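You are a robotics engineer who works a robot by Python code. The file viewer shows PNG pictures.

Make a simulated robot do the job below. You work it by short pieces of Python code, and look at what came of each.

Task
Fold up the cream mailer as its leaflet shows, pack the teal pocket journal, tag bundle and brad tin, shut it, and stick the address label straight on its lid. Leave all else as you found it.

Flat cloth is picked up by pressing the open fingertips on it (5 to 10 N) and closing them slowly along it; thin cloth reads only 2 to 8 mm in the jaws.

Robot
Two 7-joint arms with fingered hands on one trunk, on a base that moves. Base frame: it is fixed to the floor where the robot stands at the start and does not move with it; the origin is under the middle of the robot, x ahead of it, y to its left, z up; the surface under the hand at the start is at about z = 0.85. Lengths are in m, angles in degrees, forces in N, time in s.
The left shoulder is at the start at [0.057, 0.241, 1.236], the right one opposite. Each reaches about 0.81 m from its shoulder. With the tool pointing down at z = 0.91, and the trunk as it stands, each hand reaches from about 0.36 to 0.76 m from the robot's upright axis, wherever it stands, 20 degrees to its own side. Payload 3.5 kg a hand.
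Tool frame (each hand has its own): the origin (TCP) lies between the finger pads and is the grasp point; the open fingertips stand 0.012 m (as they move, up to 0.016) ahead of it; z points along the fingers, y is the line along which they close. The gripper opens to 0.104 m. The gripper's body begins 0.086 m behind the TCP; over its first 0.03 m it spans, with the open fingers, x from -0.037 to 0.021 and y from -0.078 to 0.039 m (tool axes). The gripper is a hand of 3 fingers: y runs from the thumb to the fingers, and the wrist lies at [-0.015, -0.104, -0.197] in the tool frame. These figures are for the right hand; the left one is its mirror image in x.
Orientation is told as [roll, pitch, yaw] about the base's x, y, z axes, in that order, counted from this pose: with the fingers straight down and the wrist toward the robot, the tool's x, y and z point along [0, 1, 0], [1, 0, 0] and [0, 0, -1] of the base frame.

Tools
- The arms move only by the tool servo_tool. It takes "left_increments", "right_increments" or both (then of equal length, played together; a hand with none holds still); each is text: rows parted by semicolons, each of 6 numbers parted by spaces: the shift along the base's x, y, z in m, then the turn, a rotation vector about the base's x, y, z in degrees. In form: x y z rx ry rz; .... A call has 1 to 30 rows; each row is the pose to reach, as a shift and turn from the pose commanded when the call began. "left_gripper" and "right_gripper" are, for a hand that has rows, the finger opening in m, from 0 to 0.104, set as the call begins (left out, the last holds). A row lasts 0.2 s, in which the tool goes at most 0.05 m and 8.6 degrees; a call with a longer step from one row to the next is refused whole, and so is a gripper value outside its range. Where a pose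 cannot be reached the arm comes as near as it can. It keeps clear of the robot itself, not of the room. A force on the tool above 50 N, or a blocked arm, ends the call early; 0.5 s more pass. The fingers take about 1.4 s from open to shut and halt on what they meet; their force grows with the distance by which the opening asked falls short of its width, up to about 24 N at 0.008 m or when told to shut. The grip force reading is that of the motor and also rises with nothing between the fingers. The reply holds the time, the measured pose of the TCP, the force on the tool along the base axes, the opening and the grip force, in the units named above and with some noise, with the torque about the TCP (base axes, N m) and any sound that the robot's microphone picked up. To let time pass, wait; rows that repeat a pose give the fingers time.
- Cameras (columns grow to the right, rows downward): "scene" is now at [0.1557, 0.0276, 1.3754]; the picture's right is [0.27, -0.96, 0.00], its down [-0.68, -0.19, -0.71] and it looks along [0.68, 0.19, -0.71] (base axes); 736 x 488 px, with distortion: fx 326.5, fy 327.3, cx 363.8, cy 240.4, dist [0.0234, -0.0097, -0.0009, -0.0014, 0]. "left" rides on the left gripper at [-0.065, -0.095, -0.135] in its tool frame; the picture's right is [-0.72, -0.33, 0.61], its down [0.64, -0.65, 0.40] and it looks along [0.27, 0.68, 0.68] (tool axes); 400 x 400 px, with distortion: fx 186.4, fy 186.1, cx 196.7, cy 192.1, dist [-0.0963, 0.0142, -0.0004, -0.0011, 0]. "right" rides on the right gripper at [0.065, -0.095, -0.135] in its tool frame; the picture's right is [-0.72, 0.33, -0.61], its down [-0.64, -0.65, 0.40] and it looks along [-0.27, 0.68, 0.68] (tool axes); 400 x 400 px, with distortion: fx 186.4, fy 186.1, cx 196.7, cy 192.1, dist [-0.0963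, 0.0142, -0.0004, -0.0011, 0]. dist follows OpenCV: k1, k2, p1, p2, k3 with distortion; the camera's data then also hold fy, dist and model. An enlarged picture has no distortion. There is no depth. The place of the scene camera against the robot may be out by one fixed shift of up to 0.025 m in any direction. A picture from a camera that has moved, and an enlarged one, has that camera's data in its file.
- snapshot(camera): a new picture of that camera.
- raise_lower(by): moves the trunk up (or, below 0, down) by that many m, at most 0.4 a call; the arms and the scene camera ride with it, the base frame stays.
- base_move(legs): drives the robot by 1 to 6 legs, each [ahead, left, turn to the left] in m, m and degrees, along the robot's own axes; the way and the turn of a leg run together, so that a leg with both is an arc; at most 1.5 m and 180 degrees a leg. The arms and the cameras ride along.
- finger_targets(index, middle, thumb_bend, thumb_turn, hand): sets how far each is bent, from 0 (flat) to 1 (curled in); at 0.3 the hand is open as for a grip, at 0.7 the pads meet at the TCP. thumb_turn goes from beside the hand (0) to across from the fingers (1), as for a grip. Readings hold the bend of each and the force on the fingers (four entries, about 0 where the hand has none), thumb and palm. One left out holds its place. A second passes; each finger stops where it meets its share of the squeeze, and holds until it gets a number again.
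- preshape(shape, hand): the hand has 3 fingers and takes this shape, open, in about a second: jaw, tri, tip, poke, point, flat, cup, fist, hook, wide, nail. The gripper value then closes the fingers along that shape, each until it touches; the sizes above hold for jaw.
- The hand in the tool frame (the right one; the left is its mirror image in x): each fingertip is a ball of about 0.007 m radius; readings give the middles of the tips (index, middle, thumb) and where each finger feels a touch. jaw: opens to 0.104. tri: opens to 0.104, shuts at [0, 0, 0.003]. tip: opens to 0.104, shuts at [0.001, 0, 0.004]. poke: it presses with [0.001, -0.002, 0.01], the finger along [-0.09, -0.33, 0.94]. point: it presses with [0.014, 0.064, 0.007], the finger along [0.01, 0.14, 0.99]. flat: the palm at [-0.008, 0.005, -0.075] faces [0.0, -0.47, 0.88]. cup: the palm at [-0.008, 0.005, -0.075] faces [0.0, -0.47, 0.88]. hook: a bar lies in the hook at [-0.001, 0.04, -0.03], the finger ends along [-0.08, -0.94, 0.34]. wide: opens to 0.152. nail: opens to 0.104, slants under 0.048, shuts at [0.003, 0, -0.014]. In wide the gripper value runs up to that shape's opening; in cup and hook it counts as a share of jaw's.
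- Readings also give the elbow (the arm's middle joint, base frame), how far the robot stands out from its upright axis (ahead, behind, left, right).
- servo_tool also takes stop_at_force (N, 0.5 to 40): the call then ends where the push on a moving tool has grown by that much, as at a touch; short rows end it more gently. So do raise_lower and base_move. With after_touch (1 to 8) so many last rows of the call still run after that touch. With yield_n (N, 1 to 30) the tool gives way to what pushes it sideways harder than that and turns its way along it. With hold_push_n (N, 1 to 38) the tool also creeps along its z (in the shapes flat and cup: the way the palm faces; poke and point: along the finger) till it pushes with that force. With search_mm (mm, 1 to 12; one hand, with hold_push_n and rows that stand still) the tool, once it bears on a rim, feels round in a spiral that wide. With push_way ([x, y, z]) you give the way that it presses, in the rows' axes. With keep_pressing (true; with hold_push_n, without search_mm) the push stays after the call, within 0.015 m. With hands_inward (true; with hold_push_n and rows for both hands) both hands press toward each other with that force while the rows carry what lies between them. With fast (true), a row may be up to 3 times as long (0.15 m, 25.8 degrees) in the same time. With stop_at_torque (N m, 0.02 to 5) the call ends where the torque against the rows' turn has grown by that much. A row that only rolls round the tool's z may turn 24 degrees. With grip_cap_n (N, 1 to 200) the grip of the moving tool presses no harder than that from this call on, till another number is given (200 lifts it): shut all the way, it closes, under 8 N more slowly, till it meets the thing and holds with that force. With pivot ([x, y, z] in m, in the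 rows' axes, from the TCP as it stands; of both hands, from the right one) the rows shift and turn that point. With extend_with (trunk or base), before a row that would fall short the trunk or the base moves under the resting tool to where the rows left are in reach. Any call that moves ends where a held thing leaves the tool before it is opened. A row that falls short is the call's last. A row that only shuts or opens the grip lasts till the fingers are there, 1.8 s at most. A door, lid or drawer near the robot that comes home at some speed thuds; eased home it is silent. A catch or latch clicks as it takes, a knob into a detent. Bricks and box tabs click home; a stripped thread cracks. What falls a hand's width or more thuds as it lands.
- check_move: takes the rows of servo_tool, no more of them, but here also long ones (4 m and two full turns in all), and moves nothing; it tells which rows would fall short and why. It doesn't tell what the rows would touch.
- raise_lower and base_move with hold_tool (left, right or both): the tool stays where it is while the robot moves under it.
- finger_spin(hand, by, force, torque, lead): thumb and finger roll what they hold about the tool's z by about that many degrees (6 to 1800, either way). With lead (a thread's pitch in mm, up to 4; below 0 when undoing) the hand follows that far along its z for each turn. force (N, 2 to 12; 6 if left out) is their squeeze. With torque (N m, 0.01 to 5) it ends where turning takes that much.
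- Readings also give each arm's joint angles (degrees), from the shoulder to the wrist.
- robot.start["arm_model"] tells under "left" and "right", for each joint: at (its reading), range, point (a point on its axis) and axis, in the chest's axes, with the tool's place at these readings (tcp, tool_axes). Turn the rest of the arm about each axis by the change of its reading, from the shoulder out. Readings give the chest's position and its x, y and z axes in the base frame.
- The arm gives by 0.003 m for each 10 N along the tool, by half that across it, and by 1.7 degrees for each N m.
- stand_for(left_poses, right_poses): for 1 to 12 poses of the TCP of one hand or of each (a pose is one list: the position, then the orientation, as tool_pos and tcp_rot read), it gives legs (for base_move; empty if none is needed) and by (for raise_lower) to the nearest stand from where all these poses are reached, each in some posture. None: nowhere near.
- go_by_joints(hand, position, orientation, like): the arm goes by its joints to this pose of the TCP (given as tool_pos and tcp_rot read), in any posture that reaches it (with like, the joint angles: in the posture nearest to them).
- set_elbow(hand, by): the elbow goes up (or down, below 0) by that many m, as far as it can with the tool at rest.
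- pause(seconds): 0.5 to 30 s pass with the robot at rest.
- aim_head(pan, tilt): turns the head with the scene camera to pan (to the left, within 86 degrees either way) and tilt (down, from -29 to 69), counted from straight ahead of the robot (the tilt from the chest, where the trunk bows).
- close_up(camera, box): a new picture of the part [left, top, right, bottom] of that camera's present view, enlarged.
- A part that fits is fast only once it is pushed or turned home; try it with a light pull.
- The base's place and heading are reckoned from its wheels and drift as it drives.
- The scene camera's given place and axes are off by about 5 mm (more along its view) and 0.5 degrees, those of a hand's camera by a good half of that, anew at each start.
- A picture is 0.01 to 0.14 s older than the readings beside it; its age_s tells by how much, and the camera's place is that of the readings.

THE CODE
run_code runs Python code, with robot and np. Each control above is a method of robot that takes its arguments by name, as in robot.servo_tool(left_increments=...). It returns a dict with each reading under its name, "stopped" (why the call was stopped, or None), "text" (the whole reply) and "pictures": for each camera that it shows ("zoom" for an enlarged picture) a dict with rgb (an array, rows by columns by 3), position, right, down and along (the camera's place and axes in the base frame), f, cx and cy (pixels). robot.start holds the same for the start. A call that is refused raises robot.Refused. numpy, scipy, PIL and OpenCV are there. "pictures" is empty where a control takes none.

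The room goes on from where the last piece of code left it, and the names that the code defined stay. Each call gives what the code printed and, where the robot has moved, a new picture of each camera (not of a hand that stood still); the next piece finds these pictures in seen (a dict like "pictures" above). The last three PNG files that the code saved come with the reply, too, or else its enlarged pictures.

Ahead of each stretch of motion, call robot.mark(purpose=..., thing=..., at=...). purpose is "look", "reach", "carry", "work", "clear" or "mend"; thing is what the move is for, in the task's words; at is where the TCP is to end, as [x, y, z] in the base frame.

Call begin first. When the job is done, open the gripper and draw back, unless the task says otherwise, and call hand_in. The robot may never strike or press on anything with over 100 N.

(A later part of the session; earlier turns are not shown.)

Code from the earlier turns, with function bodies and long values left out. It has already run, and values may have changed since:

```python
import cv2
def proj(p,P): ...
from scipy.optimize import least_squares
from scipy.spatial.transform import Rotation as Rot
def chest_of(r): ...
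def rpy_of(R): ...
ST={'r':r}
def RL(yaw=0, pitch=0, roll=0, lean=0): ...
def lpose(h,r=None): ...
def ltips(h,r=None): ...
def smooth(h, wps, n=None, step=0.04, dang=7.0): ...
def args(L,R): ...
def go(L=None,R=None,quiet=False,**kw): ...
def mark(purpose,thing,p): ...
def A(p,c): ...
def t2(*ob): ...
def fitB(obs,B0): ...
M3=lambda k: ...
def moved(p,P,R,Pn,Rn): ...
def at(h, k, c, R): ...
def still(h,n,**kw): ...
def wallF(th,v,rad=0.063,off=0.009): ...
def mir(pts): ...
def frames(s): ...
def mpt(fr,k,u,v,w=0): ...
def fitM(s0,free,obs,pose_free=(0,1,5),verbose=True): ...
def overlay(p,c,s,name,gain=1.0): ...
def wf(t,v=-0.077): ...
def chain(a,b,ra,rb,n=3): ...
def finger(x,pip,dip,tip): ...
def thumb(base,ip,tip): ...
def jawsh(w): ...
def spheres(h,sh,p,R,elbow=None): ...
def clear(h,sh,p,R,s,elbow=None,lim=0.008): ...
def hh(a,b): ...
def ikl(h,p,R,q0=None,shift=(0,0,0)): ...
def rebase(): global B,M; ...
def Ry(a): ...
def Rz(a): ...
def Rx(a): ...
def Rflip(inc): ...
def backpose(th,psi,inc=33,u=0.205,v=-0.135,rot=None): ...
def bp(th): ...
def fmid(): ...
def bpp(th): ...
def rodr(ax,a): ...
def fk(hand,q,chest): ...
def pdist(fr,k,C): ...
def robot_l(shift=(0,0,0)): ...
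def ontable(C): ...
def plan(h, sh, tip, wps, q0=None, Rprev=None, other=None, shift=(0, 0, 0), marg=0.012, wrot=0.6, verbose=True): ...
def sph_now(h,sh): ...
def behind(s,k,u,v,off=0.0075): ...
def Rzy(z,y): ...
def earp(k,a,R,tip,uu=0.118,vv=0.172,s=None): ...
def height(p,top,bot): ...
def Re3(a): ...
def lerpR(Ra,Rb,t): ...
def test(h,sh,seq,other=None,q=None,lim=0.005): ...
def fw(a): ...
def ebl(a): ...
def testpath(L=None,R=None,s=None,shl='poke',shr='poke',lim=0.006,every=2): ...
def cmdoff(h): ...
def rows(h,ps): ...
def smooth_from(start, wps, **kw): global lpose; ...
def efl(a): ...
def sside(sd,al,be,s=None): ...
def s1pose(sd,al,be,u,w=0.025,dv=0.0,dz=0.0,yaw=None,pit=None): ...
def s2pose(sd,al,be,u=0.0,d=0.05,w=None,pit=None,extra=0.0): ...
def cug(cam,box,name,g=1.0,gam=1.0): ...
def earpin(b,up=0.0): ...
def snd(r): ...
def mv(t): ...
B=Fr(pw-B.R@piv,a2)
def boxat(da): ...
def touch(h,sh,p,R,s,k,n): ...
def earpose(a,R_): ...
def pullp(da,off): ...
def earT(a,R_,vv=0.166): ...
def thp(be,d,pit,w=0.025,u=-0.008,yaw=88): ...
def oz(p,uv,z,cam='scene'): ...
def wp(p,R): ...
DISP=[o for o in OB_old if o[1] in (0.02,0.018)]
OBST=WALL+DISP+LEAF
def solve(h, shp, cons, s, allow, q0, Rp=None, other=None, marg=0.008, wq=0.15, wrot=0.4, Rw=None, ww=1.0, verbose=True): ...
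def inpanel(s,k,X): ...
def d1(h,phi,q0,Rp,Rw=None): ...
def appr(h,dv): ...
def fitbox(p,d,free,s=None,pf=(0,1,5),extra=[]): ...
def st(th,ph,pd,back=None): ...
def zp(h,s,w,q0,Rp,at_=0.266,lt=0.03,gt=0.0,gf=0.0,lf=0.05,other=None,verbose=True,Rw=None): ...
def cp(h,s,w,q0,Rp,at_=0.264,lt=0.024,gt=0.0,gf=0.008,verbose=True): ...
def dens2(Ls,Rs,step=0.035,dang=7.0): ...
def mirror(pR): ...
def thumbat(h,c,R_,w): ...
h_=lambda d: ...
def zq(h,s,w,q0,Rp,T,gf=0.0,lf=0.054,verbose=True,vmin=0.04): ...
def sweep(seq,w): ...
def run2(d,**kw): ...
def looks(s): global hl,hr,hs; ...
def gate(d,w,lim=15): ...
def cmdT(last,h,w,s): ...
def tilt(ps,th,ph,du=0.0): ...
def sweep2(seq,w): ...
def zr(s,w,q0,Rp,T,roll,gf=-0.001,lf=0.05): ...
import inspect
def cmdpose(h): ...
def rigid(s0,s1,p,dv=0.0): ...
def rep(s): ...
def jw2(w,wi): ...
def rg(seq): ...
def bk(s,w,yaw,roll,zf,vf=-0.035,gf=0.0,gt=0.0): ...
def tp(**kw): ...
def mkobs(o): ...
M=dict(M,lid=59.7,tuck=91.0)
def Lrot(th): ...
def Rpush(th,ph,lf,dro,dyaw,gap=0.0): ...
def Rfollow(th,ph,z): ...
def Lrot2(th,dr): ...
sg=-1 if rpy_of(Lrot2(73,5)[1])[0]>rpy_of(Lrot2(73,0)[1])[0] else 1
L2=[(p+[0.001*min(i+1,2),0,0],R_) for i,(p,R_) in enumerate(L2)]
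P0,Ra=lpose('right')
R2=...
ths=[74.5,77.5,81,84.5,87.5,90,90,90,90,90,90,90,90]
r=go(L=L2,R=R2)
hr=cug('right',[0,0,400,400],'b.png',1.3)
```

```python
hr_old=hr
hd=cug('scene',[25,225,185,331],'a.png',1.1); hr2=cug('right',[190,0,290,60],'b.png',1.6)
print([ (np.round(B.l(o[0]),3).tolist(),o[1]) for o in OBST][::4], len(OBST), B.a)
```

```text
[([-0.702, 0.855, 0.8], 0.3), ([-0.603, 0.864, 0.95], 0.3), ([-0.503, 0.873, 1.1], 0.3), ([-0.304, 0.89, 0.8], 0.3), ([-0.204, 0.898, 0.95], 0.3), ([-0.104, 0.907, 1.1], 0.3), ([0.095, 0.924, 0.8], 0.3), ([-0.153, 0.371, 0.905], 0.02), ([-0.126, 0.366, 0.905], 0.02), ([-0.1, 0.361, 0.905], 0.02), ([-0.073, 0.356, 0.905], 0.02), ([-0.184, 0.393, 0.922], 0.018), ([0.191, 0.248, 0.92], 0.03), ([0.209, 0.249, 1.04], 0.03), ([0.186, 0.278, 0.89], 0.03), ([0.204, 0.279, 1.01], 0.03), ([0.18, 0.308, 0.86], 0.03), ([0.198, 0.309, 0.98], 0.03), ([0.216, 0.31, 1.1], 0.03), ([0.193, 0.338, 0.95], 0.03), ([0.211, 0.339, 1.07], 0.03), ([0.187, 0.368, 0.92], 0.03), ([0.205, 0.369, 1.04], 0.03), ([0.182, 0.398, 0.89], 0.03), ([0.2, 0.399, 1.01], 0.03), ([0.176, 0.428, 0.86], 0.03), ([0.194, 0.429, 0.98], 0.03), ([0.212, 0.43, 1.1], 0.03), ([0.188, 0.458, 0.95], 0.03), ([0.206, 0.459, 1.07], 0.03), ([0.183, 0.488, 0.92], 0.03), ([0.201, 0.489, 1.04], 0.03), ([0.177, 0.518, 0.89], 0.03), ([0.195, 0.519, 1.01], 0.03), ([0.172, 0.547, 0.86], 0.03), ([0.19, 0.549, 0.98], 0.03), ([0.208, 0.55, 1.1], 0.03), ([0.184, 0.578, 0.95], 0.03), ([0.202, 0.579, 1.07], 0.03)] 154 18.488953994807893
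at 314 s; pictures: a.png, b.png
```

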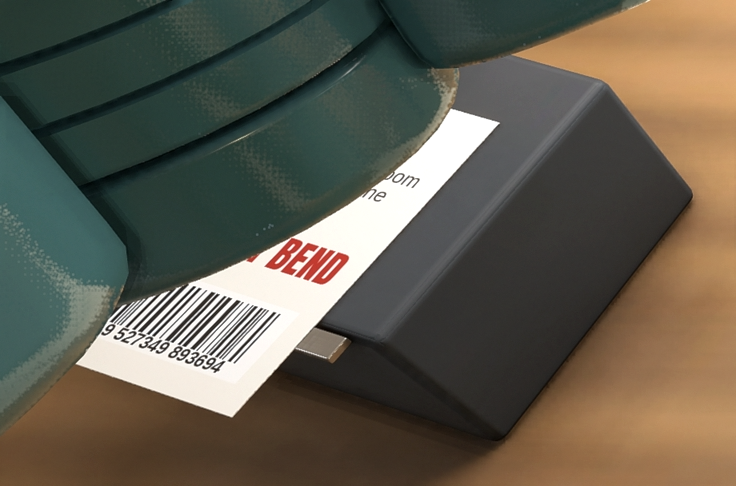

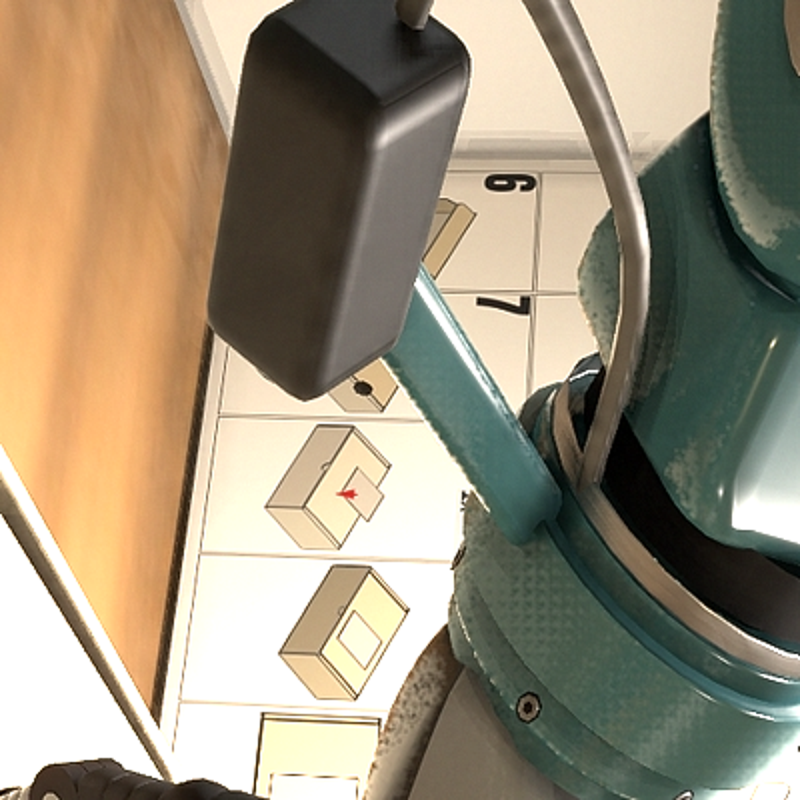

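```python
b1=oz(hd,(500,440),0.85); b2=oz(hd,(694,197),0.85); print(b1.round(4),b2.round(4),np.degrees(np.arctan2(*(b2-b1)[[1,0]])))
for z in (0.91,0.915,0.92,0.925,0.93):
    t1=oz(hd,(383,341),z); t2_=oz(hd,(606,81),z); a=oz(hd,(232,417),z); b=oz(hd,(500,122),z); c=oz(hd,(76,363),z); pbar=oz(hd,(300,349),z)
    print(z,(t1-b1).round(4),(t2_-b2).round(4),'label',a.round(4),b.round(4),round(np.linalg.norm(b-a),4),np.degrees(np.arctan2(*(b-a)[[1,0]])).round(1),np.degrees(np.arctan2(*(c-a)[[1,0]])).round(1),np.linalg.norm(c-a).round(4),'bar',np.linalg.norm(pbar-a).round(4))
print('table edge',[oz({**seen['scene']},uv,0.85).round(3).tolist() for uv in ((5,374),(100,373),(300,373))] if False else '')
sc=cug('scene',[0,300,200,432],'a.png',1.5)
print(B.l(np.array([*ST['r']['robot x, y, heading'][:2],0])).round(3),B.l(np.array(ST['r']['chest position'])).round(3))
```

```text
[-0.1717  0.3288  0.85  ] [-0.0683  0.305   0.85  ] -13.00126267130172
0.91 [0.0061 0.0087 0.06  ] [0.01   0.0105 0.06  ] label [-0.1947  0.3692  0.91  ] [-0.0793  0.3441  0.91  ] 0.1181 -12.3 77.6 0.0612 bar 0.0251
0.915 [0.0038 0.0043 0.065 ] [0.0066 0.0063 0.065 ] label [-0.1967  0.3644  0.915 ] [-0.0826  0.3397  0.915 ] 0.1168 -12.3 77.6 0.0606 bar 0.0248
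0.92 [ 0.0015 -0.0001  0.07  ] [0.0031 0.0022 0.07  ] label [-0.1986  0.3597  0.92  ] [-0.0858  0.3352  0.92  ] 0.1154 -12.3 77.6 0.0599 bar 0.0245
0.925 [-0.0007 -0.0045  0.075 ] [-0.0004 -0.0019  0.075 ] label [-0.2005  0.3549  0.925 ] [-0.089   0.3307  0.925 ] 0.1141 -12.3 77.6 0.0592 bar 0.0242
0.93 [-0.003  -0.0089  0.08  ] [-0.0038 -0.0061  0.08  ] label [-0.2024  0.3502  0.93  ] [-0.0923  0.3263  0.93  ] 0.1127 -12.3 77.6 0.0585 bar 0.0239
table edge 
[-0.52  -0.067  0.   ] [-0.483 -0.063  1.239]
at 314 s; pictures: a.png
```

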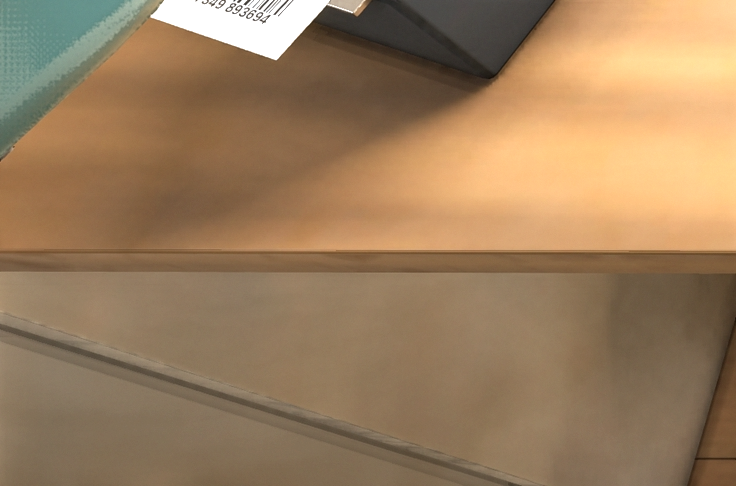

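```python
def RH(h,dn=0.0,tw=0.0):
    h_,d_=np.radians([h,dn]); z=np.array([np.cos(h_)*np.cos(d_),np.sin(h_)*np.cos(d_),-np.sin(d_)]); y=np.array([-np.cos(h_)*np.sin(d_),-np.sin(h_)*np.sin(d_),-np.cos(d_)])
    return np.stack([np.cross(y,z),y,z],1)@Rot.from_euler('z',tw,degrees=True).as_matrix()
print('table edge',[oz(sc,uv,0.85).round(3).tolist() for uv in ((10,251),(730,252))])
hd_=np.radians(-12.3); eL=np.array([np.cos(hd_),np.sin(hd_),0]); nL_=np.array([-eL[1],eL[0],0]); mid=np.array([-0.199,0.359,0.921])+0.038*nL_
pg=mid+0.007*eL; pre=pg-0.045*eL+[0,0,0.003]
Mc=tilt(0,91,88,-0.004)
P0,Ra=lpose('left')
for tw in (70,-70): print(tw,np.round(rpy_of(RH(-12,25,tw))))
L=smooth('left',[(P0+[0.003,0,0.035],Ra),([0.0,0.10,1.01],RL(-70,12,38)),([-0.11,0.25,1.02],RL(-100,30,62)),([-0.205,0.36,0.985],RH(-12,12,-30 if abs(rpy_of(RH(-12,25,-70))[2]+100)<40 else 30)),(pre+[-0.005,0,0.008],RH(-12.3,2)),(pre,RH(-12.3))],step=0.045,dang=8.3)
fl=tp(L=L,s=Mc,shl=jawsh(0.07),shr=jawsh(0.074),every=1,lim=0.007)
print(len(L),robot.check_move(**args(L[:30],None))['text'][:400])
q=np.array(ST['r']['left_joint angles'])
for i,x in enumerate(L):
    q,e,ea,el=ikl('left',*x,q)
    if i%3==0 or i==len(L)-1: print(i,x[0].round(3),np.round(q).astype(int),el.round(3))
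```

```text
table edge [[-0.258, 0.48, 0.85], [-0.234, 0.198, 0.85]]
70 [-64.  18.  87.]
-70 [  64.   18. -111.]
16 {'ik': (8, 0)}
17 {'Lo': (6, (5, 43))}
rows 22 flags 2
22 every row is in reach
left fingertips at the last pose, as now bent (base frame): [[0.308, 0.426, 0.864], [0.311, 0.409, 0.864], [0.309, 0.419, 0.98]]
0 [0.049 0.003 0.962] [ 81  14 -84  84  44 -71  24] [-0.199  0.249  1.163]
3 [0.02  0.061 0.992] [ 83  30 -85 104  46 -67   5] [-0.226  0.326  1.179]
6 [-0.018  0.125  1.012] [ 79  48 -80 121  47 -62 -21] [-0.287  0.401  1.177]
9 [-0.073  0.2    1.017] [ 68  72 -74 135  49 -46 -51] [-0.401  0.466  1.189]
12 [-0.13   0.273  1.013] [  54   97  -71  137   71  -21 -103] [-0.512  0.48   1.25 ]
15 [-0.19   0.342  0.991] [ 121  122 -130  131   97  -45 -172] [-0.628  0.434  1.159]
18 [-0.221  0.385  0.955] [  60  113 -104  128   14    5 -111] [-0.588  0.459  1.286]
21 [-0.228  0.404  0.924] [  98  119 -139  122  -12    3 -111] [-0.636  0.44   1.211]
at 314 s; pictures: scene
```

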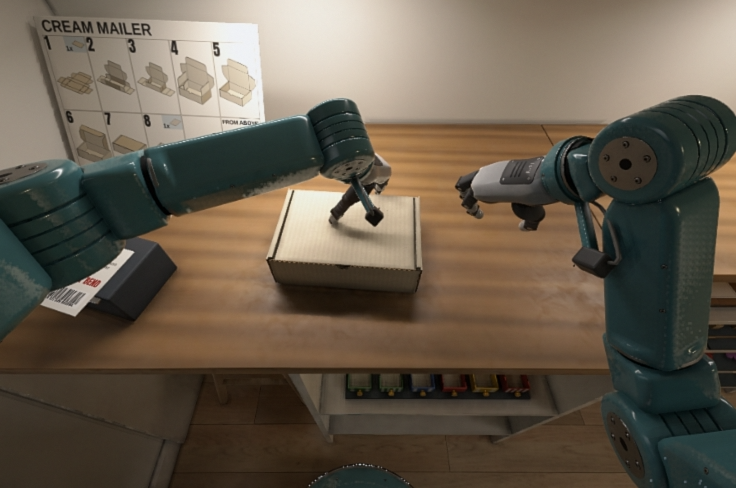

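```python
sw=cug('scene',[0,100,200,300],'a.png',1.5)
c=chest_of(ST['r']); J=fk('left',np.array(ST['r']['left_joint angles']),c)[2]; print(B.l(np.array(J)).round(3), B.l(ST['r']['left_elbow']).round(3))
S_=B.l(J[1]); E_=B.l(J[3]); W_=B.l(J[5]); a_,b_=np.linalg.norm(E_-S_),np.linalg.norm(W_-E_); print(a_,b_)
L=smooth('left',[(P0+[0.003,0,0.035],Ra),([0.0,0.10,1.01],RL(-70,12,38)),([-0.11,0.24,1.02],RL(-98,30,62)),([-0.21,0.35,0.99],RH(-10,12,-30)),(pre+[-0.006,-0.003,0.012],RH(-12.3,2)),(pre,RH(-12.3))],step=0.045,dang=8.3)
for i,(p,R_) in enumerate(L):
    w=p+R_@np.array([0.015,-0.104,-0.197]); dd=np.linalg.norm(w-S_); ax=(w-S_)/dd; x=(a_**2-b_**2+dd**2)/(2*dd); rr=np.sqrt(max(a_**2-x**2,0))
    if i%2==1: print(i,w.round(3),round(dd,3),'max elbow v',round((S_+ax*x)[1]+rr*np.sqrt(1-ax[1]**2),3))
```

```text
[[-0.479  0.111  1.237]
 [-0.485  0.178  1.237]
 [-0.403  0.203  1.205]
 [-0.205  0.234  1.134]
 [-0.139  0.168  1.124]
 [-0.05   0.002  1.127]
 [-0.018 -0.003  1.082]] [-0.203  0.233  1.131]
0.30303645160577664 0.2799072251026726
1 [-0.069  0.032  1.169] 0.446 max elbow v 0.277
3 [-0.1    0.081  1.182] 0.4 max elbow v 0.331
5 [-0.134  0.134  1.19 ] 0.356 max elbow v 0.382
7 [-0.188  0.192  1.181] 0.302 max elbow v 0.434
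9 [-0.239  0.255  1.17 ] 0.266 max elbow v 0.471
11 [-0.285  0.317  1.158] 0.255 max elbow v 0.481
13 [-0.331  0.369  1.142] 0.263 max elbow v 0.471
15 [-0.372  0.417  1.123] 0.287 max elbow v 0.458
17 [-0.402  0.422  1.087] 0.298 max elbow v 0.462
19 [-0.421  0.426  1.046] 0.319 max elbow v 0.472
at 314 s; pictures: a.png
```

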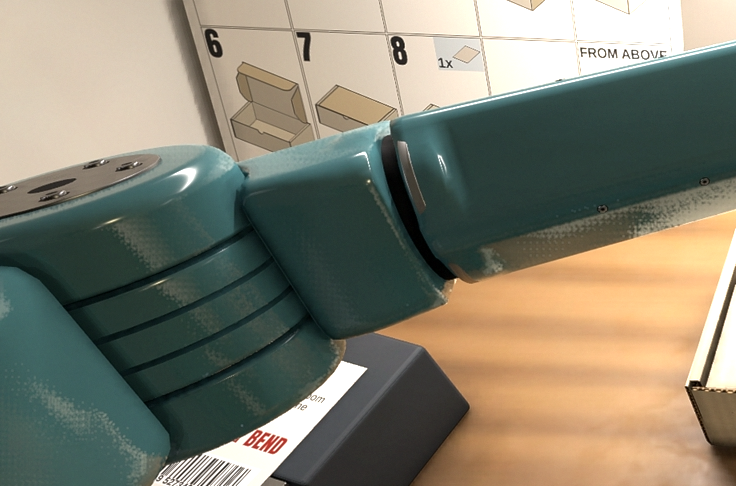

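```python
print([oz(seen['scene'],uv,0.85).round(3).tolist() for uv in ((78,178),(0,265))])
L=smooth('left',[(P0+[0.003,0,0.035],Ra),([0.01,0.11,0.995],RL(-70,12,38)),([-0.095,0.245,1.0],RL(-98,30,62)),([-0.215,0.345,0.985],RH(-10,12,-30)),(pre+[-0.008,-0.003,0.012],RH(-12.3,2)),(pre,RH(-12.3))],step=0.045,dang=8.3)
fl=tp(L=L[:3],s=Mc,shl=jawsh(0.1),shr=jawsh(0.074),every=1,lim=0.007)
fl=tp(L=L,s=Mc,shl=jawsh(0.04),shr=jawsh(0.074),every=1,lim=0.007)
print(len(L),robot.check_move(**args(L[:30],None))['text'][:300]); print([x[0].round(3).tolist() for x in L[:4]])
```

```text
[[0.14, 0.619, 0.85], [-0.09, 0.616, 0.85]]
rows 3 flags 0
rows 21 flags 0
21 every row is in reach
left fingertips at the last pose, as now bent (base frame): [[0.308, 0.426, 0.864], [0.311, 0.409, 0.864], [0.309, 0.419, 0.98]]
[[0.049, 0.005, 0.961], [0.042, 0.026, 0.97], [0.033, 0.048, 0.977], [0.025, 0.071, 0.983]]
at 314 s; pictures: scene
```

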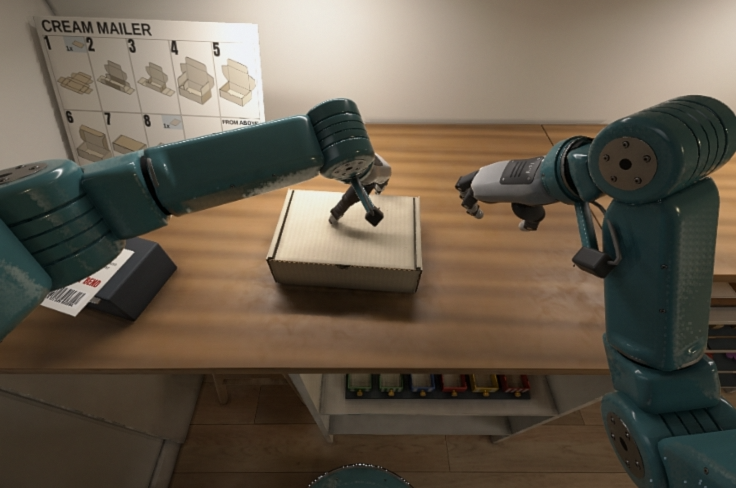

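```python
mark('clear','mailer lid',L[2][0]); r=go(L=L[:3]); Lrest=L[3:]
hs=cug('scene',[255,165,445,305],'a.png',1.0); hr=cug('right',[60,0,260,200],'b.png',1.0); hl=cug('left',[150,0,400,400],'c.png',1.1)
```

```text
t 315.0 stopped None []
  left [0.0322 0.0478 0.9774] rpy [ 28.7   5.9 -52.5] F [0.5 0.3 0.4] w 0.0979 ff [0.1, 0.1, 0.1, 0.0, 0.0, 0.0] q [ 80.  26. -82.  99.  43. -67.   9.]
at 315 s; pictures: scene, left, a.png, b.png, c.png
```

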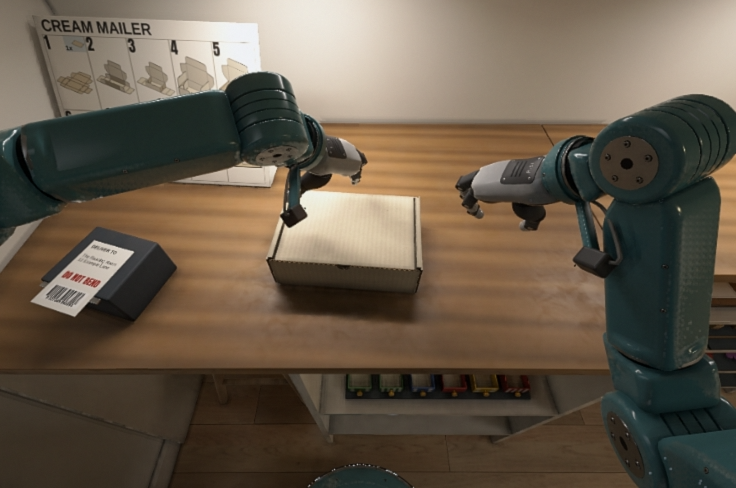

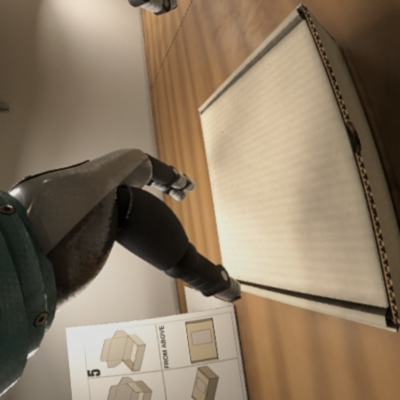

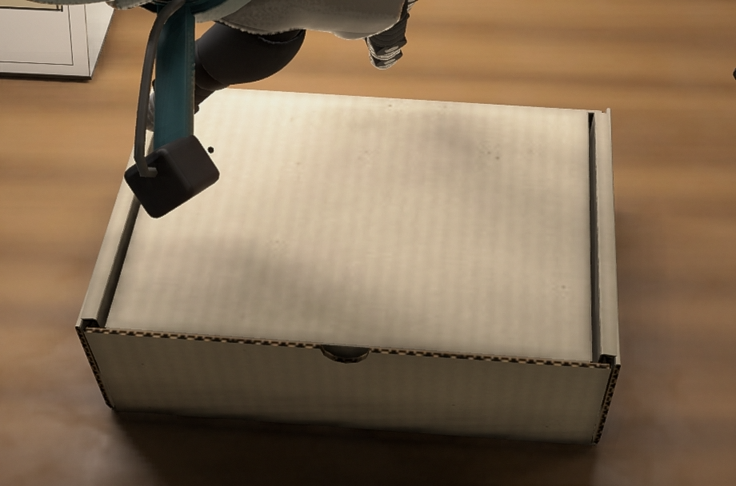

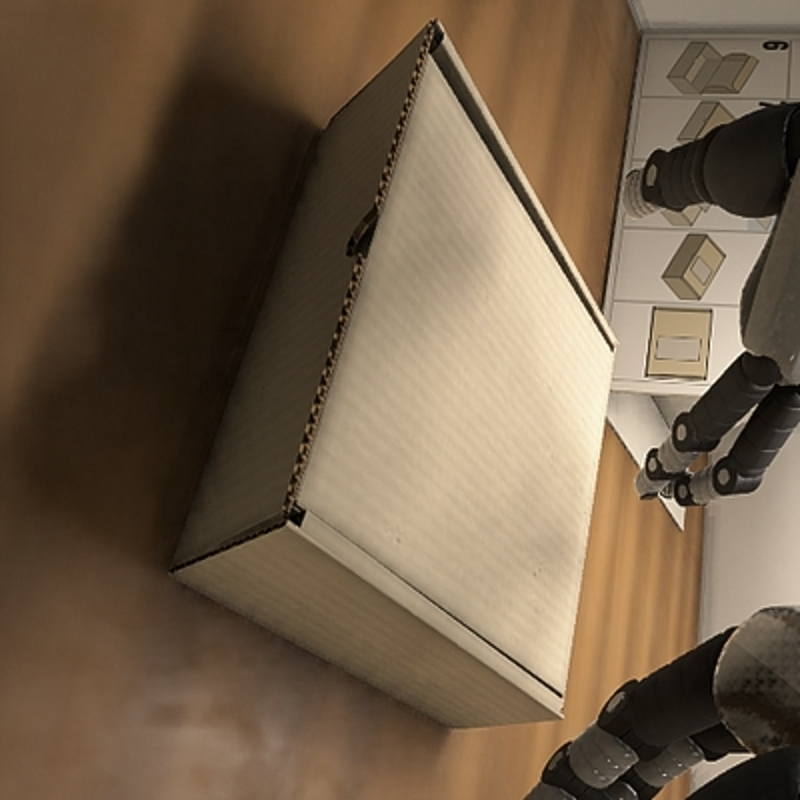

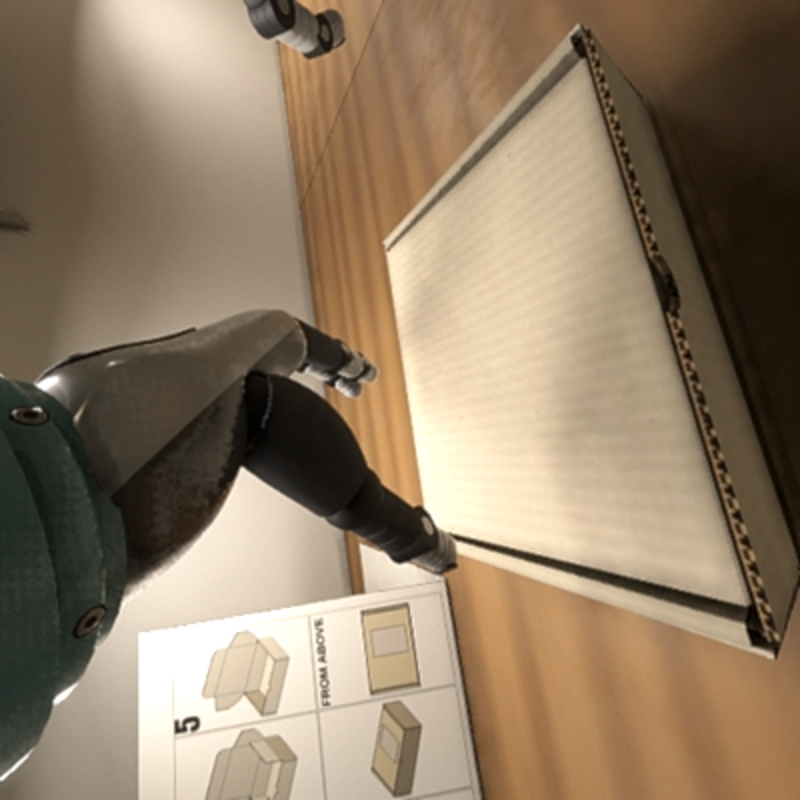

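```python
hd=cug('scene',[20,220,185,330],'a.png',1.0); lf_=cug('left',[160,300,240,400],'b.png',1.1); lf2=cug('right',[205,50,250,100],'c.png',1.6)
```

```text
at 315 s; pictures: a.png, b.png, c.png
```

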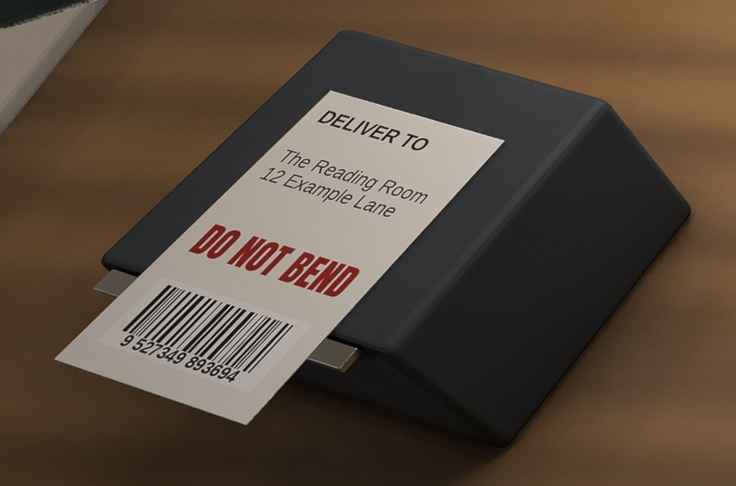

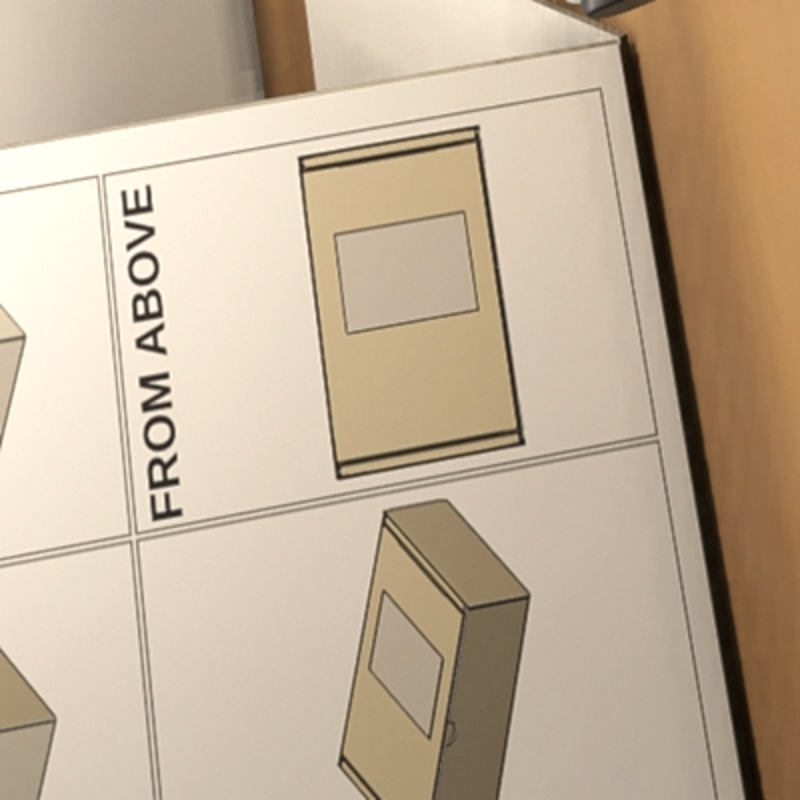

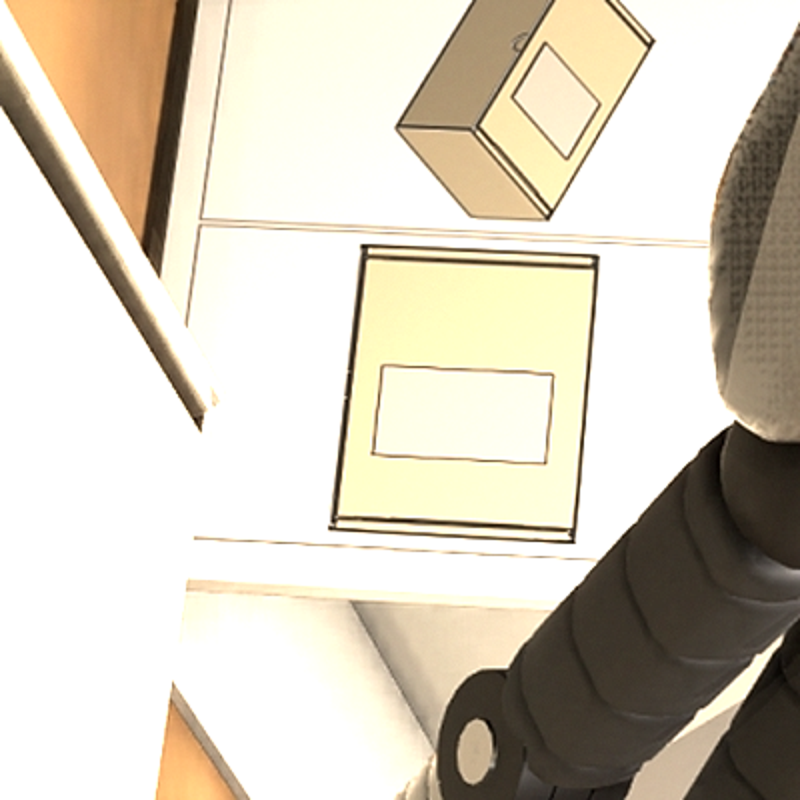

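```python
dst=np.float32([[-0.081,0.1225],[-0.081,-0.1225],[0.081,-0.1225],[0.081,0.1225]])
for src,lab in (([[524,443],[479,127],[299,157],[338,479]],[[479,310],[465,211],[334,234],[346,333]]),([[361,244],[329,528],[574,542],[599,256]],[[383,365],[372,454],[546,464],[554,374]])):
    Hh=cv2.getPerspectiveTransform(np.float32(src),dst); q=cv2.perspectiveTransform(np.float32([lab]),Hh)[0]; print(q.round(4).tolist(),q.mean(0).round(4))
LC=[(54,358),(247,425),(504,140),(331,90)]
for z in (0.921,):
    c=np.array([oz(hd,uv,z) for uv in LC]); print(c.round(4),np.linalg.norm(c-np.roll(c,1,0),axis=1).round(4))
    e=(c[2]+c[3]-c[0]-c[1]); print(np.degrees(np.arctan2(e[1],e[0])),(c[0]+c[1])/2, 'bar',oz(hd,(94,288),z-0.001).round(4),oz(hd,(340,366),z-0.001).round(4))
```

```text
[[-0.05829999968409538, 0.017999999225139618], [-0.05810000002384186, -0.05909999832510948], [0.058800000697374344, -0.05889999866485596], [0.05909999832510948, 0.017100000753998756]] [ 0.0004 -0.0207]
[[-0.057100001722574234, 0.017999999225139618], [-0.05790000036358833, -0.058400001376867294], [0.057999998331069946, -0.05869999900460243], [0.05790000036358833, 0.01810000091791153]] [ 0.0002 -0.0203]
[[-0.1824  0.4336  0.921 ]
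 [-0.199   0.3583  0.921 ]
 [-0.0864  0.3344  0.921 ]
 [-0.0704  0.4086  0.921 ]] [0.1147 0.0771 0.115  0.0759]
-12.274652650565876 [-0.1907  0.3959  0.921 ] bar [-0.1564  0.4394  0.92  ] [-0.1766  0.3422  0.92  ]
at 315 s; pictures: none, as the robot has not moved
```

```python
mark('reach','address label',pre); r=run2(dict(L=Lrest,R=None),left_gripper=0.034)
print(B.l(r['left_elbow']).round(3),r['left_fingertips'],r['stands out'])
hl=cug('left',[0,0,400,400],'b.png',1.2); hd2=cug('scene',[0,205,185,345],'a.png',1.3)
```

```text
18 every row is in reach
t 320.1 stopped None []
  left [-0.2275  0.4051  0.9231] rpy [171.6  89.6 -20.3] F [1.1 0.5 0.2] w 0.0348 ff [0.1, 0.0, 0.0, 0.0, 0.0, 0.0] q [  98.  119. -140.  122.    2.    3. -124.]
[-0.634  0.441  1.21 ] [[-0.0057, 0.0236, 0.0043], [0.0105, 0.0243, 0.0048], [0.0001, -0.0251, 0.003]] [0.526, 0.24, 0.58, 0.364]
at 320 s; pictures: scene, left, b.png, a.png
```

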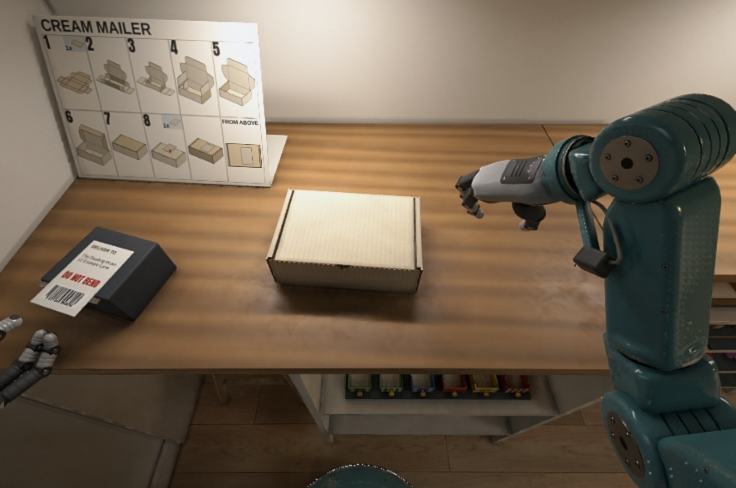

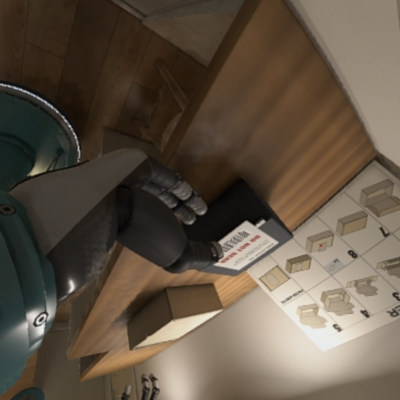

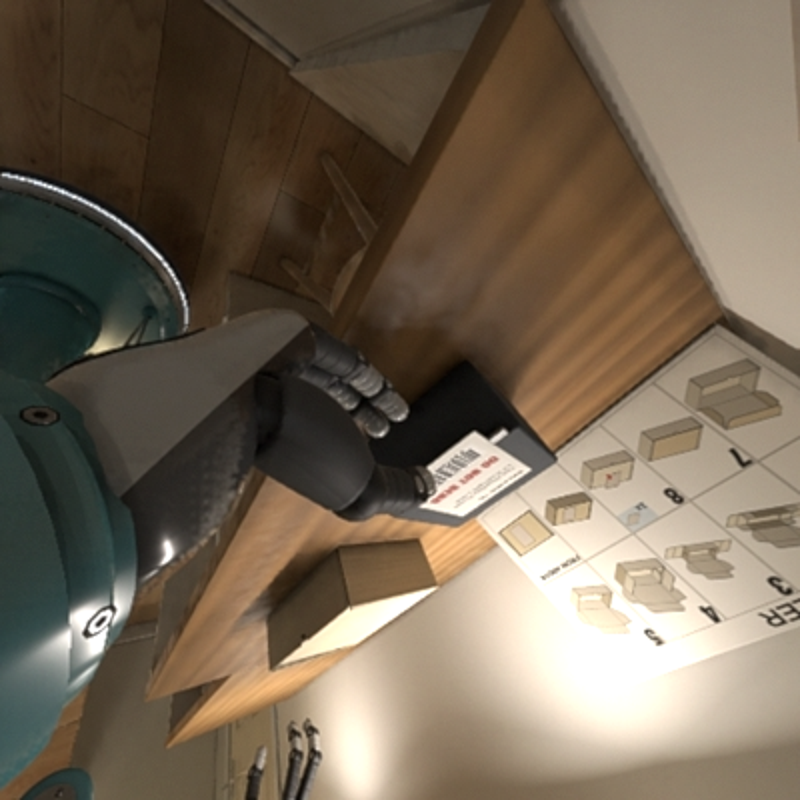

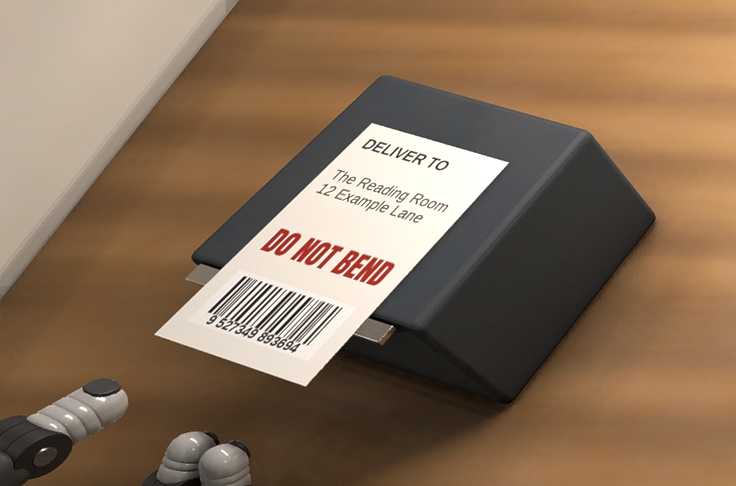

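```python
hl=cug('left',[195,195,275,275],'a.png',1.0); hs=cug('scene',[255,175,440,300],'b.png',1.0); hr=cug('right',[70,0,230,200],'c.png',1.0)
```

```text
at 320 s; pictures: a.png, b.png, c.png
```

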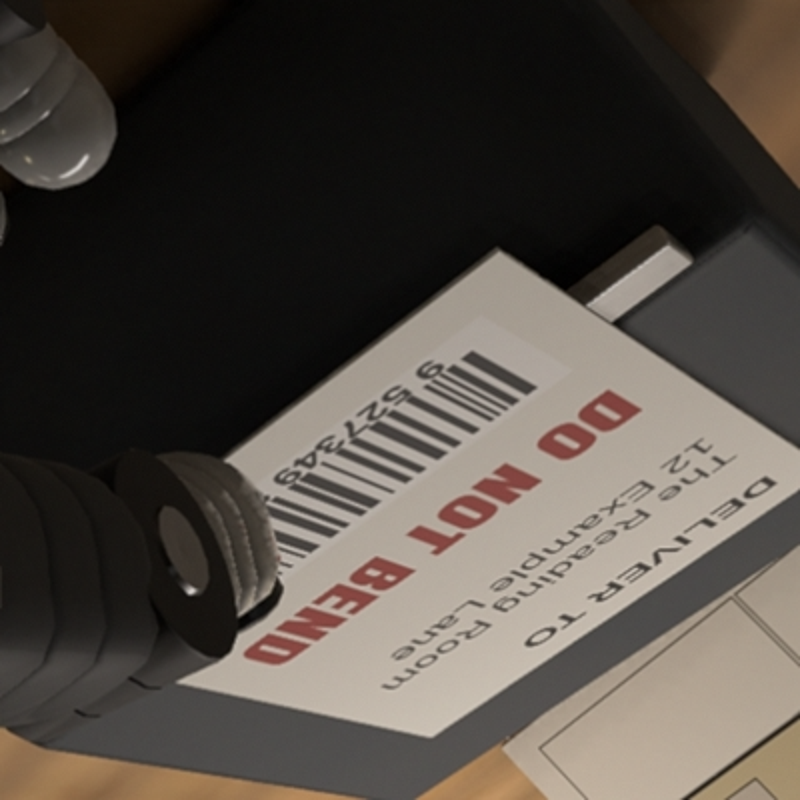

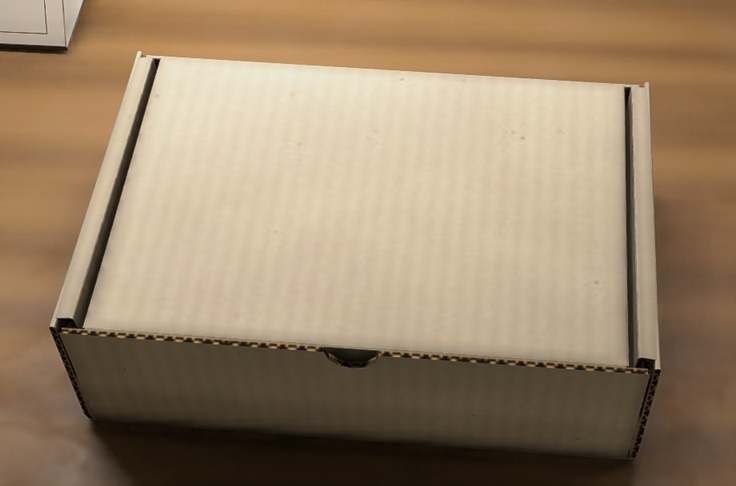

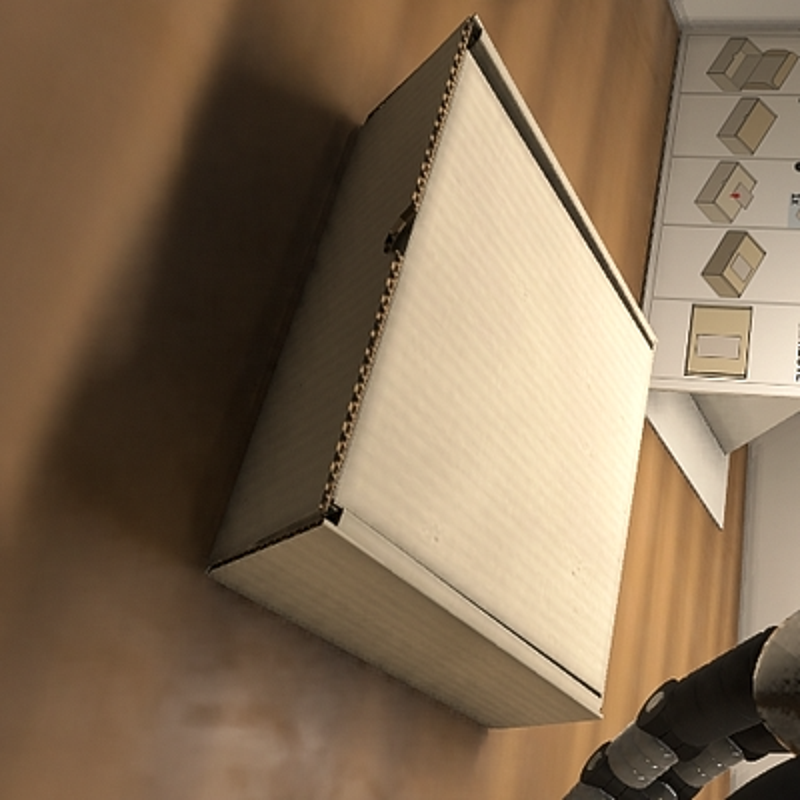

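```python
print(t2((hd,'scene',(54,358)),(hl,'left',(498/2,249/2))),t2((hd,'scene',(504,140)),(hl,'left',(431/2,738/2))))
print('bar',t2((hd,'scene',(94,288)),(hl,'left',(665/2,232/2))))
print(oz(hl,(249,124.5),0.921,'left').round(4),oz(hl,(215.5,369),0.921,'left').round(4))
obs=mkobs([(hs,'scene',{'wBR':(649,83),'wBL':(137,51),'wFL':(50,327),'wFR':(661,370),'gFL':(89,419),'gFR':(634,458),'lTL':(84,326),'lTR':(628,365)}),
(hr,'right',{'wFR':(325,522),'gFR':(207,572),'wBR':(603,717),'gBR':(490,728),'wFL':(476,14),'wBL':(657,343),'lTL':(470,50)})])
s=fitM(dict(M,lid=93,tuck=88),['lid'],obs,pose_free=(0,1,2,5)); s1=fitM(s,[],obs[:1],pose_free=(0,1,5)); s2=fitM(s,[],obs[1:],pose_free=(0,1,5))
fr=frames(s); print([mpt(fr,'lid',a,0,-0.002).round(4) for a in (0.152,0.23,0.305)])
print(ltips('left').round(4))
```

```text
(array([-0.1847,  0.4286,  0.9241]), array([0.0012, 0.0012])) (array([-0.0891,  0.3309,  0.9239]), array([0.0009, 0.0009]))
bar (array([-0.1584,  0.4356,  0.9221]), array([0.0012, 0.0012]))
[-0.1815  0.4264  0.921 ] [-0.0832  0.3265  0.921 ]
pose [-0.0042  0.0009  0.855   0.      0.      0.4643] {'lid': 93.8} res [-1. -1.  1. -0.  1. -1. -1. -2. -1.  0.  1.  0.  5. -1. -0. -3. -5. -1. -6. -1. -3. -1. -2. -1. -5. -4. -3. -4. -6.  5.]
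pose [-0.0049  0.0009  0.855   0.      0.      0.3657] {} res [-1.  0.  1.  0.  1. -0. -1. -0. -2.  1.  0.  2.  4. -0. -1. -1.]
pose [-0.0001  0.0024  0.855   0.      0.      0.181 ] {} res [ 1. -0. -1. -0. -1. -1.  1. -1. -0.  1. -1. -1. -1. 10.]
[array([0.076 , 0.0015, 0.928 ]), array([-0.0019,  0.0009,  0.9242]), array([-0.0768,  0.0003,  0.9205])]
[[-0.222   0.4097  0.8995]
 [-0.2248  0.3938  0.8988]
 [-0.2248  0.4044  0.9482]]
at 320 s; pictures: none, as the robot has not moved
```

```python
LW,LL=0.076,0.115
def labfit(obs,x0,free):
    # x: centre xyz, roll,pitch,yaw ; obs: (pic,cam,kind,key,uv): corners or points on edges
    CN=dict(nl=(-1,1),nr=(-1,-1),fr=(1,-1),fl=(1,1)); ED=dict(n=('nl','nr'),r=('nr','fr'),f=('fr','fl'),l=('fl','nl')); x0=np.array(x0,float)
    def cs(x):
        R_=Rot.from_euler('xyz',x[3:],degrees=True).as_matrix(); return {k:x[:3]+R_@np.array([a*LL/2,b*LW/2,0]) for k,(a,b) in CN.items()}
    def f(y):
        x=x0.copy(); x[free]=y; c=cs(x); o=[]
        for p,cam,d in obs:
            uvs={k:proj(A(p,cam),B.w(v))[0] for k,v in c.items()}
            for k,uv in d:
                uv=np.array(uv,float)/(1 if cam=='scene' else 2)
                if k in CN: o+=list(uvs[k]-uv)
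                else:
                    a,b=uvs[ED[k][0]],uvs[ED[k][1]]; t=(b-a)/np.linalg.norm(b-a); o.append(t[0]*(uv-a)[1]-t[1]*(uv-a)[0])
        return np.array(o)
    so=least_squares(f,x0[free],x_scale=np.array([.01,.01,.01,5,5,5])[free]); x=x0.copy(); x[free]=so.x; print(x.round(4),so.fun.round(1)); return x,cs(x)
oL=(hl,'left',[('nl',(498,249)),('fr',(431,738)),('n',(226,458)),('l',(799,446)),('f',(799,491)),('r',(178,682))])
oS=(hd,'scene',list(zip(['nl','nr','fr','fl'],LC)))
x0=[-0.135,0.384,0.922,0,0,-12.3]
xa,ca=labfit([oL],x0,[0,1,2,5]); labfit([oL],x0,[0,1,2,3,4,5]); xs,cs_=labfit([oS],x0,[0,1,2,5]); labfit([oS],x0,[0,1,2,3,4,5]); xb,cb=labfit([oL,oS],x0,[0,1,2,5])
for c in (ca,cs_,cb): print(((c['nl']+c['nr'])/2).round(4))
print('thumb by scene',[proj(A(hd2,'scene'),B.w(x))[0].round() for x in ltips('left')])
```

```text
[ -0.1373   0.3794   0.9234   0.       0.     -11.7979] [ 0.2 -0.7  1.4  0.4 -0.1  1.2  1.1 -0.5]
[ -0.139    0.3802   0.924    0.542    0.139  -11.6738] [ 0.4  0.1  0.6 -0.5 -0.7  0.6  0.2 -0.6]
[ -0.1347   0.3835   0.9213   0.       0.     -12.2044] [ 0.8  1.1 -1.  -0.6  0.3 -0.2 -0.  -0.4]
[ -0.1343   0.3841   0.9207   0.4193   0.0628 -12.2035] [ 0.3  0.5 -0.4 -0.5  0.5  0.5 -0.4 -0.5]
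[ -0.1369   0.3799   0.9237   0.       0.     -11.9001] [ 4.1 -0.7  3.3  0.9  2.   0.2 -0.5 -0.3  0.7  5.6  1.6  3.4  2.7  1.   0.5  1.3]
[-0.1936  0.3912  0.9234]
[-0.1909  0.3956  0.9213]
[-0.1932  0.3917  0.9237]
thumb by scene [array([184., 452.]), array([219., 463.]), array([ 92., 409.])]
at 320 s; pictures: none, as the robot has not moved
```

```python
hd_=np.radians(-12.0); eL=np.array([np.cos(hd_),np.sin(hd_),0]); mid=np.array([-0.1928,0.3925,0.9231]); pg=mid+0.0075*eL; Rg=RH(-12.0)
P0=lpose('left')[0]
L=[(P0+(pg-P0)*t,Rg) for t in (0.35,0.7,0.92,1.0)]
mark('reach','address label',pg); r=go(L=L)
if r['stopped'] is None and max(r['left_finger forces'])<1:
    r=go(L=[(pg,Rg)],left_gripper=0.0,grip_cap_n=10)
print(r['left_fingertips'],r['left_grasp_force'],[l for l in r['text'].split('\n') if l.startswith('left_touch')])
hl=cug('left',[160,170,300,310],'a.png',1.1); hd2=cug('scene',[0,215,185,345],'b.png',1.3)
```

```text
t 321.3 stopped None []
  left [-0.1844  0.3912  0.921 ] rpy [142.8  89.7 -49.7] F [-0.2  0.3  0.4] w 0.0348 ff [0.0, 0.0, 0.1, 0.0, 0.1, 0.0] q [ 105.  112. -144.  122.    3.   -4. -121.]
t 321.9 stopped None []
  left [-0.1862  0.3902  0.9247] rpy [-98.1  89.7  70. ] F [0.3 0.3 0.5] w 0.0248 ff [0.1, 0.0, 0.0, 0.0, 0.0, 0.1] q [ 105.  112. -143.  123.    3.   -5. -121.]
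[[-0.0056, 0.017, 0.0035], [0.0106, 0.0185, 0.0051], [-0.0015, -0.0202, 0.0031]] 0.1 []
at 322 s; pictures: scene, left, a.png, b.png
```

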